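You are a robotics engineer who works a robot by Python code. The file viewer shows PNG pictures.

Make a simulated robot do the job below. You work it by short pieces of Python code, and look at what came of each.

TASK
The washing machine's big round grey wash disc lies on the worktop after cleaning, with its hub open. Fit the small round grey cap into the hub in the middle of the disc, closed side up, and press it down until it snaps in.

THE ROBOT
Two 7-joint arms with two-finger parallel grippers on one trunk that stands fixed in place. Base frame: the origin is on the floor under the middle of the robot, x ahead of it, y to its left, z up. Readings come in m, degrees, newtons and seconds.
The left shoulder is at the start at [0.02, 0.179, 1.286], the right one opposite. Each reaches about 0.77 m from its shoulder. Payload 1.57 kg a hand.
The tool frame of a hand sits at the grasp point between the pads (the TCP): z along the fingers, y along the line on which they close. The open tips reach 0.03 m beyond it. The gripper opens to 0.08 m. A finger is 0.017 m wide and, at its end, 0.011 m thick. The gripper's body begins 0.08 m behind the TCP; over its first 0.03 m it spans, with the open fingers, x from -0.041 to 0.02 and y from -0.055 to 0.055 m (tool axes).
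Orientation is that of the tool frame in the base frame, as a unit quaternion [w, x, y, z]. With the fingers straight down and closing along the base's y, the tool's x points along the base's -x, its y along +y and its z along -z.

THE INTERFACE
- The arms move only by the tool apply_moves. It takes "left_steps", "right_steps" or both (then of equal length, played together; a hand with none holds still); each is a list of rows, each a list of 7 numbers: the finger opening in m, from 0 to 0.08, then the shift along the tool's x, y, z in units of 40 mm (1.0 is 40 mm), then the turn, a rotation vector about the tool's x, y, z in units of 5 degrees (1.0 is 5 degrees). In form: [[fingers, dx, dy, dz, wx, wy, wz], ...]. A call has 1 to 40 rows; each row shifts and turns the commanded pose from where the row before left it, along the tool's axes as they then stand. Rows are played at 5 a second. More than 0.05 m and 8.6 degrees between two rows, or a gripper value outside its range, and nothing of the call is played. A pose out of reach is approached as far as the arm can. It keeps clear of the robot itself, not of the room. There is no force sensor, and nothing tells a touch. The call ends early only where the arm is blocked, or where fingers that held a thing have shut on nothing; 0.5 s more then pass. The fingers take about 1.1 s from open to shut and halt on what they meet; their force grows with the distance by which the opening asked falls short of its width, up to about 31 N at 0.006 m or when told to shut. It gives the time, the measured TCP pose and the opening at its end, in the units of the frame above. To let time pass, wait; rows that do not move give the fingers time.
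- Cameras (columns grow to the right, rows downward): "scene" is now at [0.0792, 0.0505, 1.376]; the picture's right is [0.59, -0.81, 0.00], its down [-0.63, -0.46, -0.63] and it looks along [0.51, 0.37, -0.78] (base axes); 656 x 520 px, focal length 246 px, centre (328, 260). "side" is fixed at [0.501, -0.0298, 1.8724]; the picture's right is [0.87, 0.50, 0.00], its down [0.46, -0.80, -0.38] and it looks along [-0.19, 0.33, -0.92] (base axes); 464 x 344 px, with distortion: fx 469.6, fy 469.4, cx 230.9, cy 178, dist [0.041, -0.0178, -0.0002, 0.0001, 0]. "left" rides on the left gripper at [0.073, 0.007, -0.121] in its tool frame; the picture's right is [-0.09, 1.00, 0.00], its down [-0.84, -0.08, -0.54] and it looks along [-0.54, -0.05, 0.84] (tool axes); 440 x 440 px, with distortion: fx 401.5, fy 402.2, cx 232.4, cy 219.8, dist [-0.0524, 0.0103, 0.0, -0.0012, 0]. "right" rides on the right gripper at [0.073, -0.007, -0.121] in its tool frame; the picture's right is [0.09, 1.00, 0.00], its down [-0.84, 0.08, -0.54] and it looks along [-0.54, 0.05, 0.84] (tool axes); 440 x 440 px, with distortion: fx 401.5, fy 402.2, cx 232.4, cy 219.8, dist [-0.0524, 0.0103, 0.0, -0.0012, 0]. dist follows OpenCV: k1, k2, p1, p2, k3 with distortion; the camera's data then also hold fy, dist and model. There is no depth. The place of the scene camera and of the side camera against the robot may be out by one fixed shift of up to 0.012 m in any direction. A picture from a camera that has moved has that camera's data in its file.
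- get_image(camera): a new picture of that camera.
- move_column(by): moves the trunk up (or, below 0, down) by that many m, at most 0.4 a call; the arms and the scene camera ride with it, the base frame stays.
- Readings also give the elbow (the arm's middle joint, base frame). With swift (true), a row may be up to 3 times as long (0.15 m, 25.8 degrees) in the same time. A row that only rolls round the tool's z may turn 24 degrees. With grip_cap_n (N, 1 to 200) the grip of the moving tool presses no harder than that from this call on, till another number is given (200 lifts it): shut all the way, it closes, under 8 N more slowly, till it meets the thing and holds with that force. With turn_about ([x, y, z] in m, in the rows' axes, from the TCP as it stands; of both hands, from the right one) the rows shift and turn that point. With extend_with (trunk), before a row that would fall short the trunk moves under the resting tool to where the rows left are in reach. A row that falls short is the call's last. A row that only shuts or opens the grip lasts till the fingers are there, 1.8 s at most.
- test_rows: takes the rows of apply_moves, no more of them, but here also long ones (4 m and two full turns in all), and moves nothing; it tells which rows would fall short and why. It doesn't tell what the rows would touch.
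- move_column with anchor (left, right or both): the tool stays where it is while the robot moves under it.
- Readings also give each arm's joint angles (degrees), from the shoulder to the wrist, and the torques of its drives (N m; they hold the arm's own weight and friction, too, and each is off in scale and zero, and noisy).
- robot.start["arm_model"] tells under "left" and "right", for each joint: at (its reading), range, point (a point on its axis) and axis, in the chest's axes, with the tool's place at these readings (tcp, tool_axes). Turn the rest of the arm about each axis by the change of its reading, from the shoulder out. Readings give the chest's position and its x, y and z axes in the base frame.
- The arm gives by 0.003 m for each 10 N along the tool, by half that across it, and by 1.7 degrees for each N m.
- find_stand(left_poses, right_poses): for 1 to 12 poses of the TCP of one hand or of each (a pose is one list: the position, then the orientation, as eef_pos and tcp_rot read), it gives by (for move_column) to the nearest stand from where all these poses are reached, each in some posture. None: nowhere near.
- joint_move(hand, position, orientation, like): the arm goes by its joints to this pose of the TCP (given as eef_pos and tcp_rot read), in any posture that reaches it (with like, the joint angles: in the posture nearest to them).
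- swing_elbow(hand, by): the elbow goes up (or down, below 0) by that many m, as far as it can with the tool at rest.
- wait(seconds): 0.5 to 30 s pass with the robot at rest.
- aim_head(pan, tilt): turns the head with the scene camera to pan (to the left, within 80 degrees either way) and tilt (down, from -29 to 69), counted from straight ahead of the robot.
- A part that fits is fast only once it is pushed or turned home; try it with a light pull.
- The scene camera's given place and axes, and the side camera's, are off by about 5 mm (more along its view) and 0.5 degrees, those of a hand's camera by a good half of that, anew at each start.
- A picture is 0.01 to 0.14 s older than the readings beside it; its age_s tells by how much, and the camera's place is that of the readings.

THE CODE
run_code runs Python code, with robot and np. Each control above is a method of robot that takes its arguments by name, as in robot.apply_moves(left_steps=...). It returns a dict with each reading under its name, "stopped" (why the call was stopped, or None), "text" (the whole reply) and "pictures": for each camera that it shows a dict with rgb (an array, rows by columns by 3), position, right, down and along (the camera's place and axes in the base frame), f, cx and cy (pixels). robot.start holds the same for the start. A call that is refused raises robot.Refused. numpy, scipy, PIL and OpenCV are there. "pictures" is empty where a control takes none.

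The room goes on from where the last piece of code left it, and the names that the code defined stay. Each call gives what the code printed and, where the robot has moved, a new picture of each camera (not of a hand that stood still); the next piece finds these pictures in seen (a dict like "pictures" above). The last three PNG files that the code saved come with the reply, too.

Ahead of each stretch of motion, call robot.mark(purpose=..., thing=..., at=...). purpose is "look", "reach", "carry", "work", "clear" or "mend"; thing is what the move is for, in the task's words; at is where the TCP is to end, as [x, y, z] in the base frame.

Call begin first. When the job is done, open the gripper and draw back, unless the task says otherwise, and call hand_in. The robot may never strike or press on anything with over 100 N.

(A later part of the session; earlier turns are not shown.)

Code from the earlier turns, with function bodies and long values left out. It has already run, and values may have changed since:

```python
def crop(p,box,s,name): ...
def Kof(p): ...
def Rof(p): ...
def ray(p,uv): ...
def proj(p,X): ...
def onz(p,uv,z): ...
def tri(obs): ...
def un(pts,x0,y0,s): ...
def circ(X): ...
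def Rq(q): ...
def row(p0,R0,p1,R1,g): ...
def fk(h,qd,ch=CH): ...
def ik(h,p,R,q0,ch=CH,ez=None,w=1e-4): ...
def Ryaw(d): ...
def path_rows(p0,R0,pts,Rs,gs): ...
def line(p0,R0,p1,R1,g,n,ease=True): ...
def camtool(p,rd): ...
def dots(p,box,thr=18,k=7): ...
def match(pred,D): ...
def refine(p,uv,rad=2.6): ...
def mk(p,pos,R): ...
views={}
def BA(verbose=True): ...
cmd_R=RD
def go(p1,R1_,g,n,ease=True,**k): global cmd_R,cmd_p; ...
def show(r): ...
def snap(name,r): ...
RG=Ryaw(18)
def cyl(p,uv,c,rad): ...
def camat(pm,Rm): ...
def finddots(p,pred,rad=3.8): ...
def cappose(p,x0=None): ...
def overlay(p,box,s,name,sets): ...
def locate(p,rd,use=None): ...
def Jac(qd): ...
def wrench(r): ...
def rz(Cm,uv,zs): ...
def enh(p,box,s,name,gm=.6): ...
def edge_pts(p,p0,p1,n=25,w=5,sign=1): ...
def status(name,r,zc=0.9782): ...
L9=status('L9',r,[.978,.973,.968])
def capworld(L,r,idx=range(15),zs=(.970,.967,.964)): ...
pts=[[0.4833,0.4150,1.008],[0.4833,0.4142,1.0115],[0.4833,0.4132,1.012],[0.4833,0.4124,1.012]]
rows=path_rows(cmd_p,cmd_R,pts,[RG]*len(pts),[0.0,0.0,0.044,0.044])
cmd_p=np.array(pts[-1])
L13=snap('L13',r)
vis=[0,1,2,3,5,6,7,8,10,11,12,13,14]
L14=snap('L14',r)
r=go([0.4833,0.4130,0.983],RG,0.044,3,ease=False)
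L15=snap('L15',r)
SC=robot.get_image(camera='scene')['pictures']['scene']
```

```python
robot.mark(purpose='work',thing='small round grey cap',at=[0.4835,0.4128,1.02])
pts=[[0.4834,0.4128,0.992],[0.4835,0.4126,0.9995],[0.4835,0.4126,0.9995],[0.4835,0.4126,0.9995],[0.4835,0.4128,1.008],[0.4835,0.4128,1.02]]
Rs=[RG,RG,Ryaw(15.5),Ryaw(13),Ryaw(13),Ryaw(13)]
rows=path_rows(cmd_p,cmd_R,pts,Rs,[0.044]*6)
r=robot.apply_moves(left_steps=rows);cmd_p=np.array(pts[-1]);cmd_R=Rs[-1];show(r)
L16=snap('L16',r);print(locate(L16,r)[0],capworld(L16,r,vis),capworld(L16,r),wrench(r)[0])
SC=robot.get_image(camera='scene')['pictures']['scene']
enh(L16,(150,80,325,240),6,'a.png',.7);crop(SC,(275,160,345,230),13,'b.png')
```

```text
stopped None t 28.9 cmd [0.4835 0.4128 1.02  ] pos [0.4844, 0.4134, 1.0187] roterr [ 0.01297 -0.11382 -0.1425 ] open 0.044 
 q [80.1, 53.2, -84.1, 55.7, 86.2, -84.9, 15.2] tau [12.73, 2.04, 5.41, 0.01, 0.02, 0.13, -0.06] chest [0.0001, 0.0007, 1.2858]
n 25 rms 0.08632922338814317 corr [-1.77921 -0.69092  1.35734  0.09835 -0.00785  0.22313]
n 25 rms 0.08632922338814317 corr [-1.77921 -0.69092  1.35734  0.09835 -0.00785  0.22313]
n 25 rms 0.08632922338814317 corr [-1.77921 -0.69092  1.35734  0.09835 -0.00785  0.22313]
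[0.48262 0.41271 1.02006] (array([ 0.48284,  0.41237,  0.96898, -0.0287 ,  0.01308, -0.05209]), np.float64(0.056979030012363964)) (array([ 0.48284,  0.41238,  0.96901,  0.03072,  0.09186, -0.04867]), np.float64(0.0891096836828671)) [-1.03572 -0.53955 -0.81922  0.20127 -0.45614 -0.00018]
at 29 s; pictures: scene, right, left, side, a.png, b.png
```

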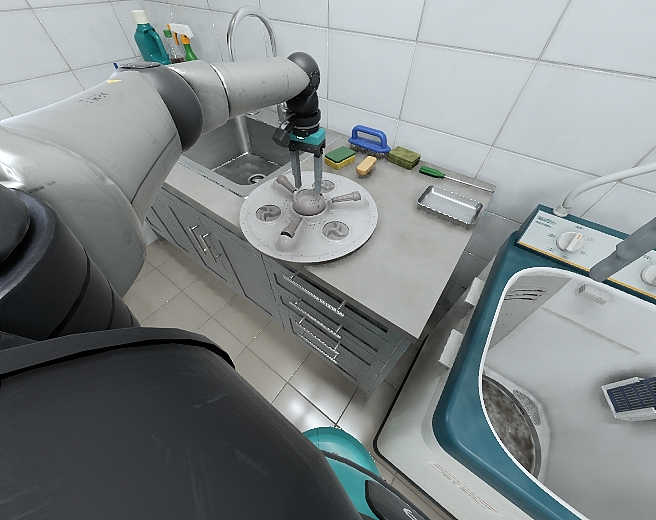

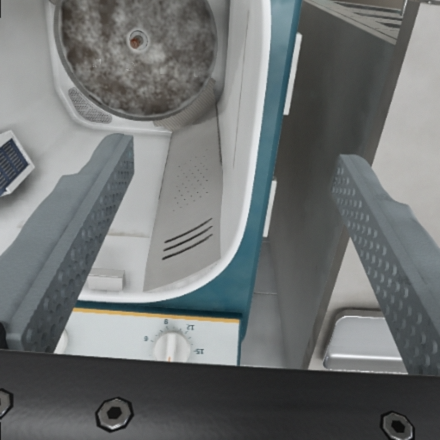

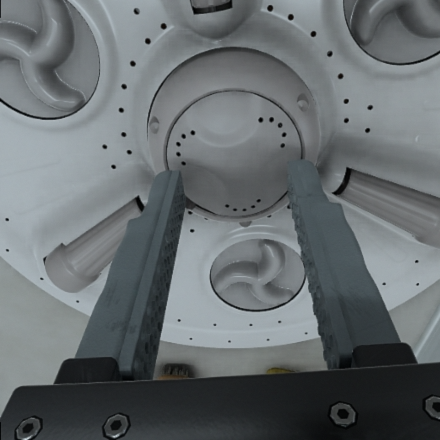

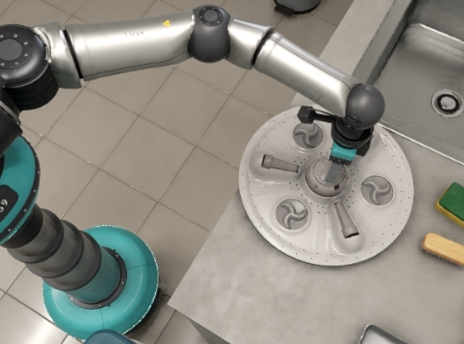

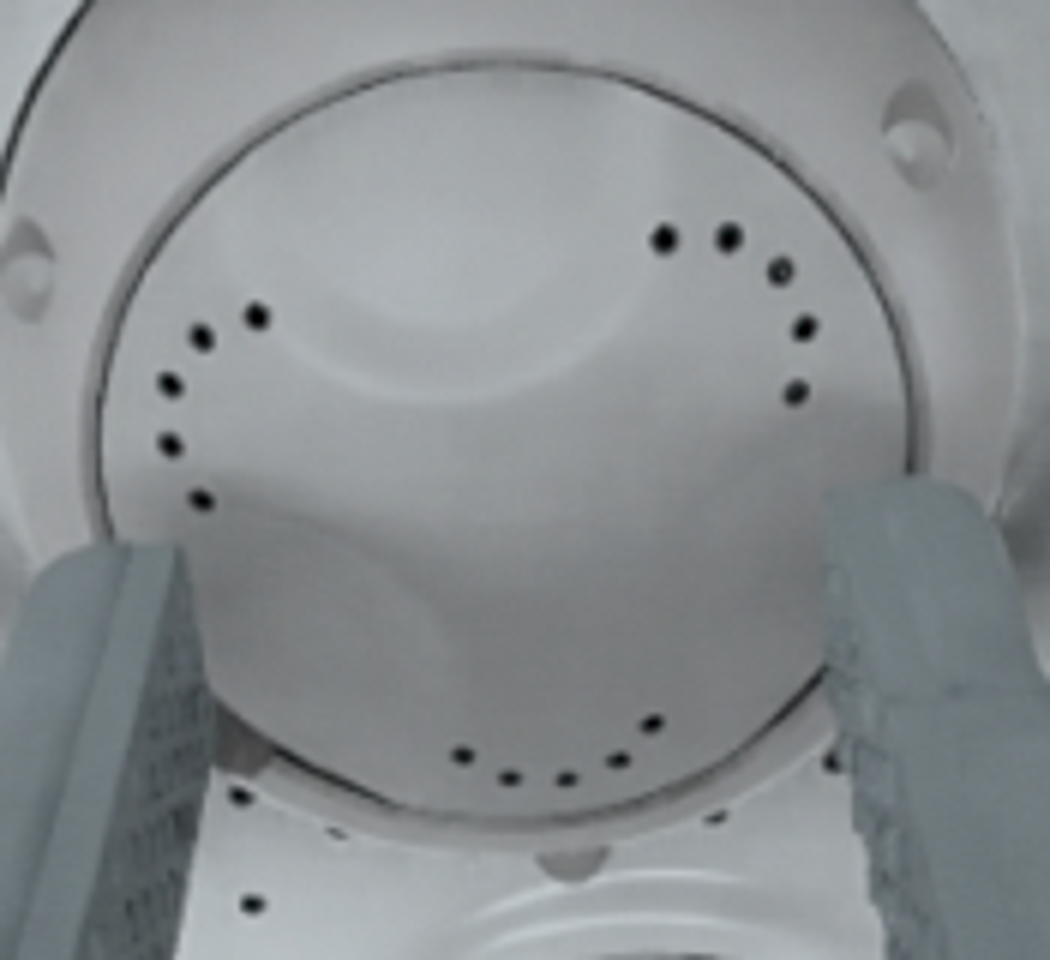

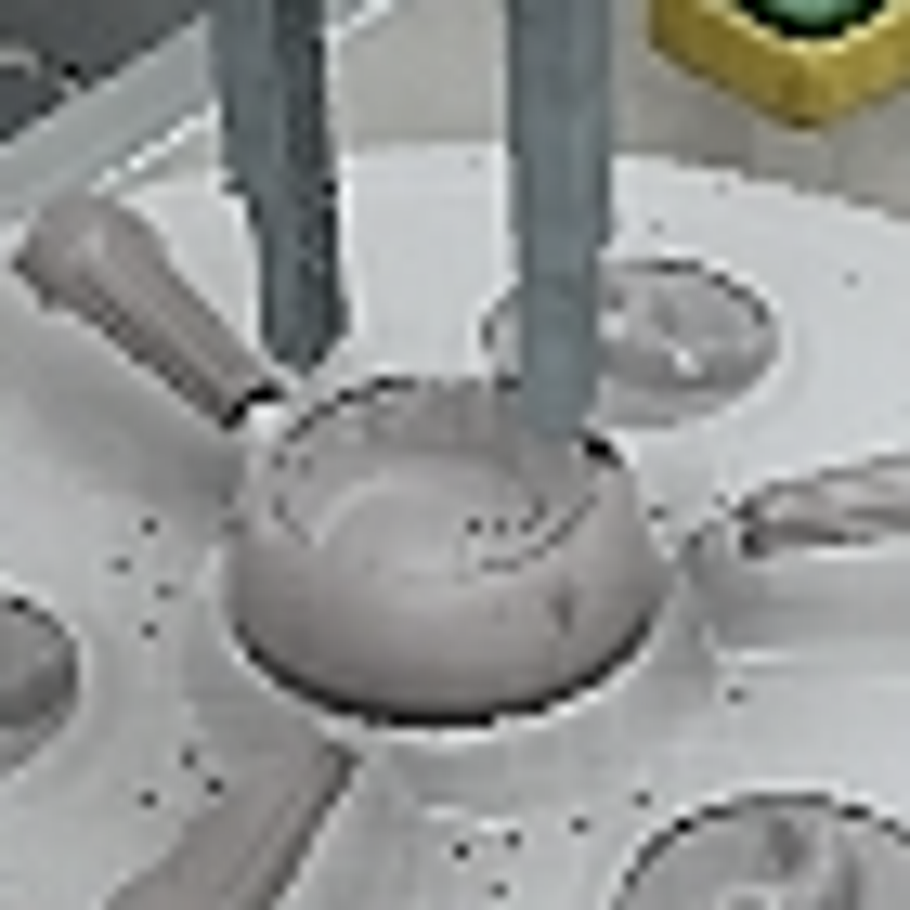

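```python
robot.mark(purpose='clear',thing='small round grey cap',at=[0.40,0.39,1.13])
r=go([0.40,0.39,1.13],cmd_R,0.08,6)
L17=snap('L17',r)
SD=robot.get_image(camera='side')['pictures']['side']
crop(L17,(150,60,370,280),4,'a.png');crop(SD,(230,90,430,280),5,'b.png')
```

```text
stopped None t 30.6 cmd [0.4  0.39 1.13] pos [0.3996, 0.3895, 1.1302] roterr [ 0.02594 -0.22764 -0.1425 ] open 0.0798 
 q [88.7, 71.4, -77.8, 90.0, 89.5, -100.9, 31.4] tau [9.5, 0.36, 6.25, -0.68, 0.07, 0.15, -0.15] chest [-0.0001, 0.0006, 1.2859]
at 31 s; pictures: scene, left, side, a.png, b.png
```

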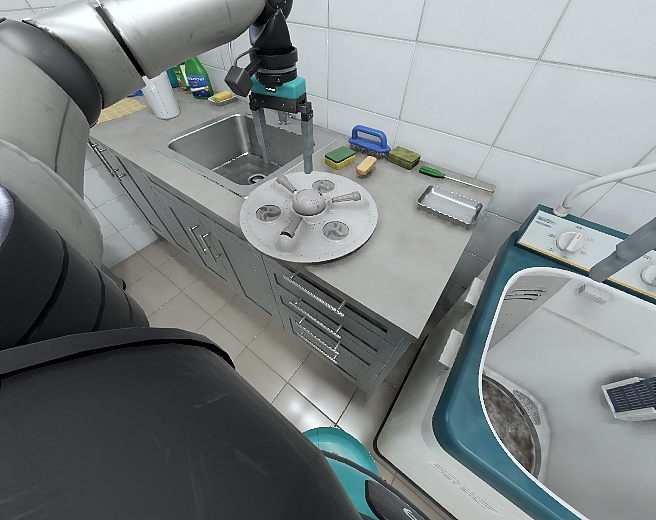

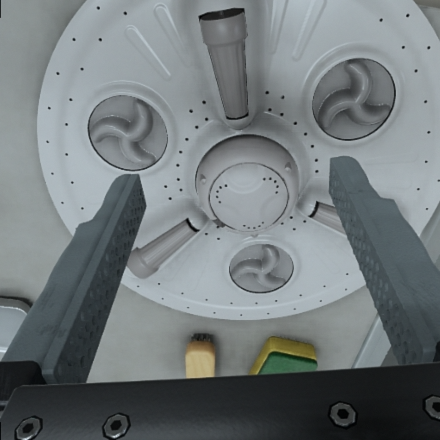

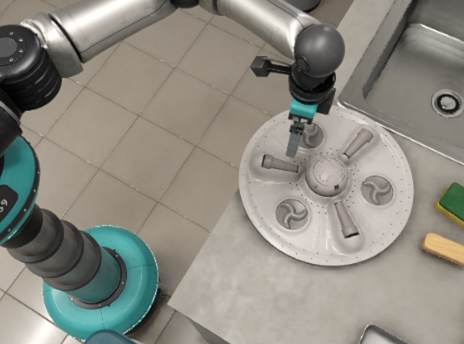

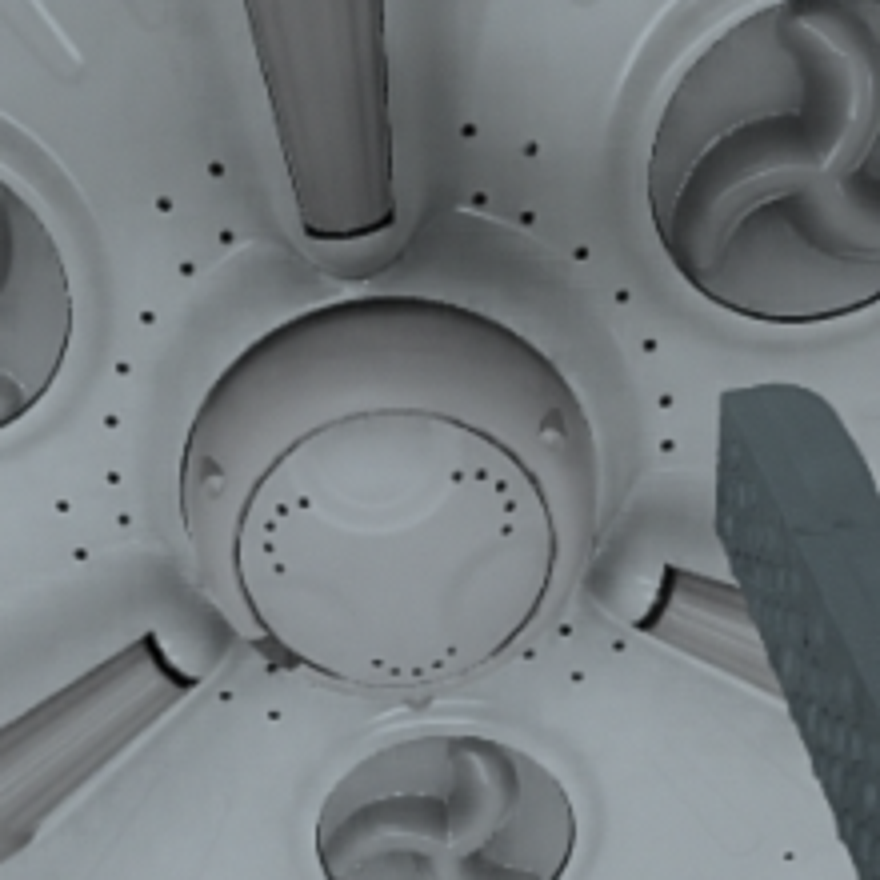

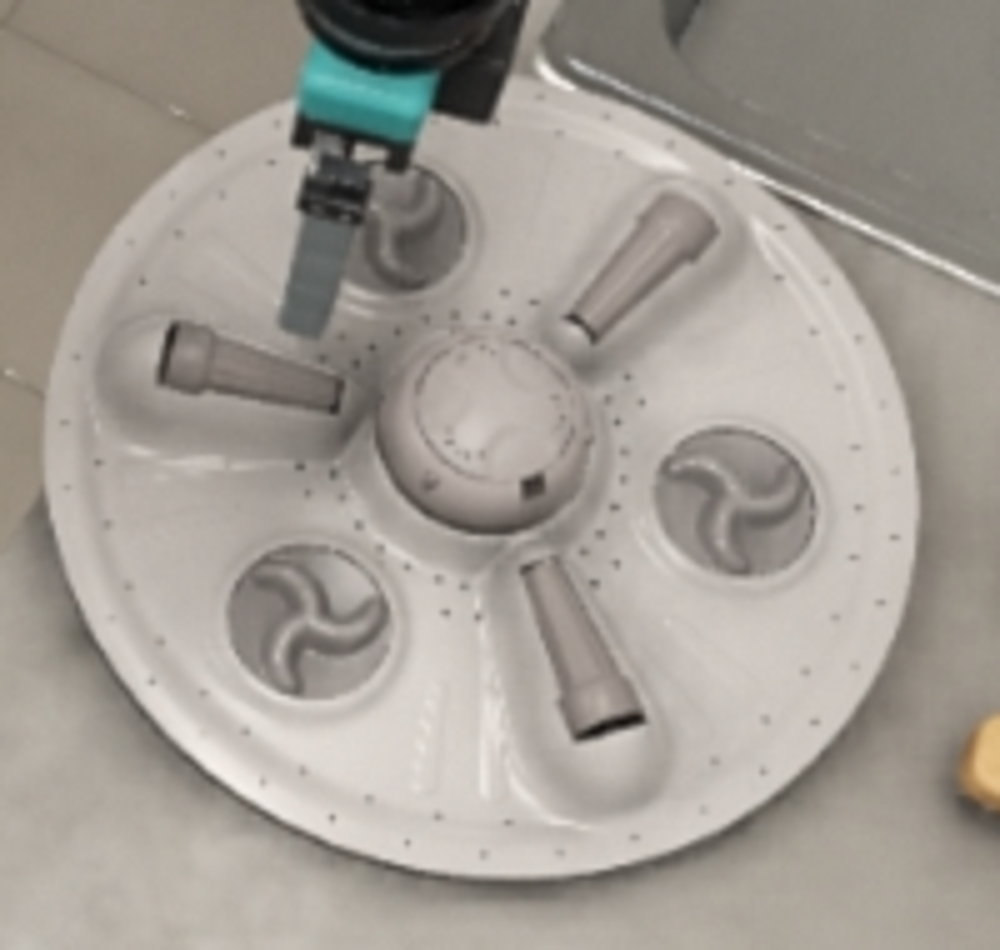

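Request:
hand_in()

```text
Handed in.
```

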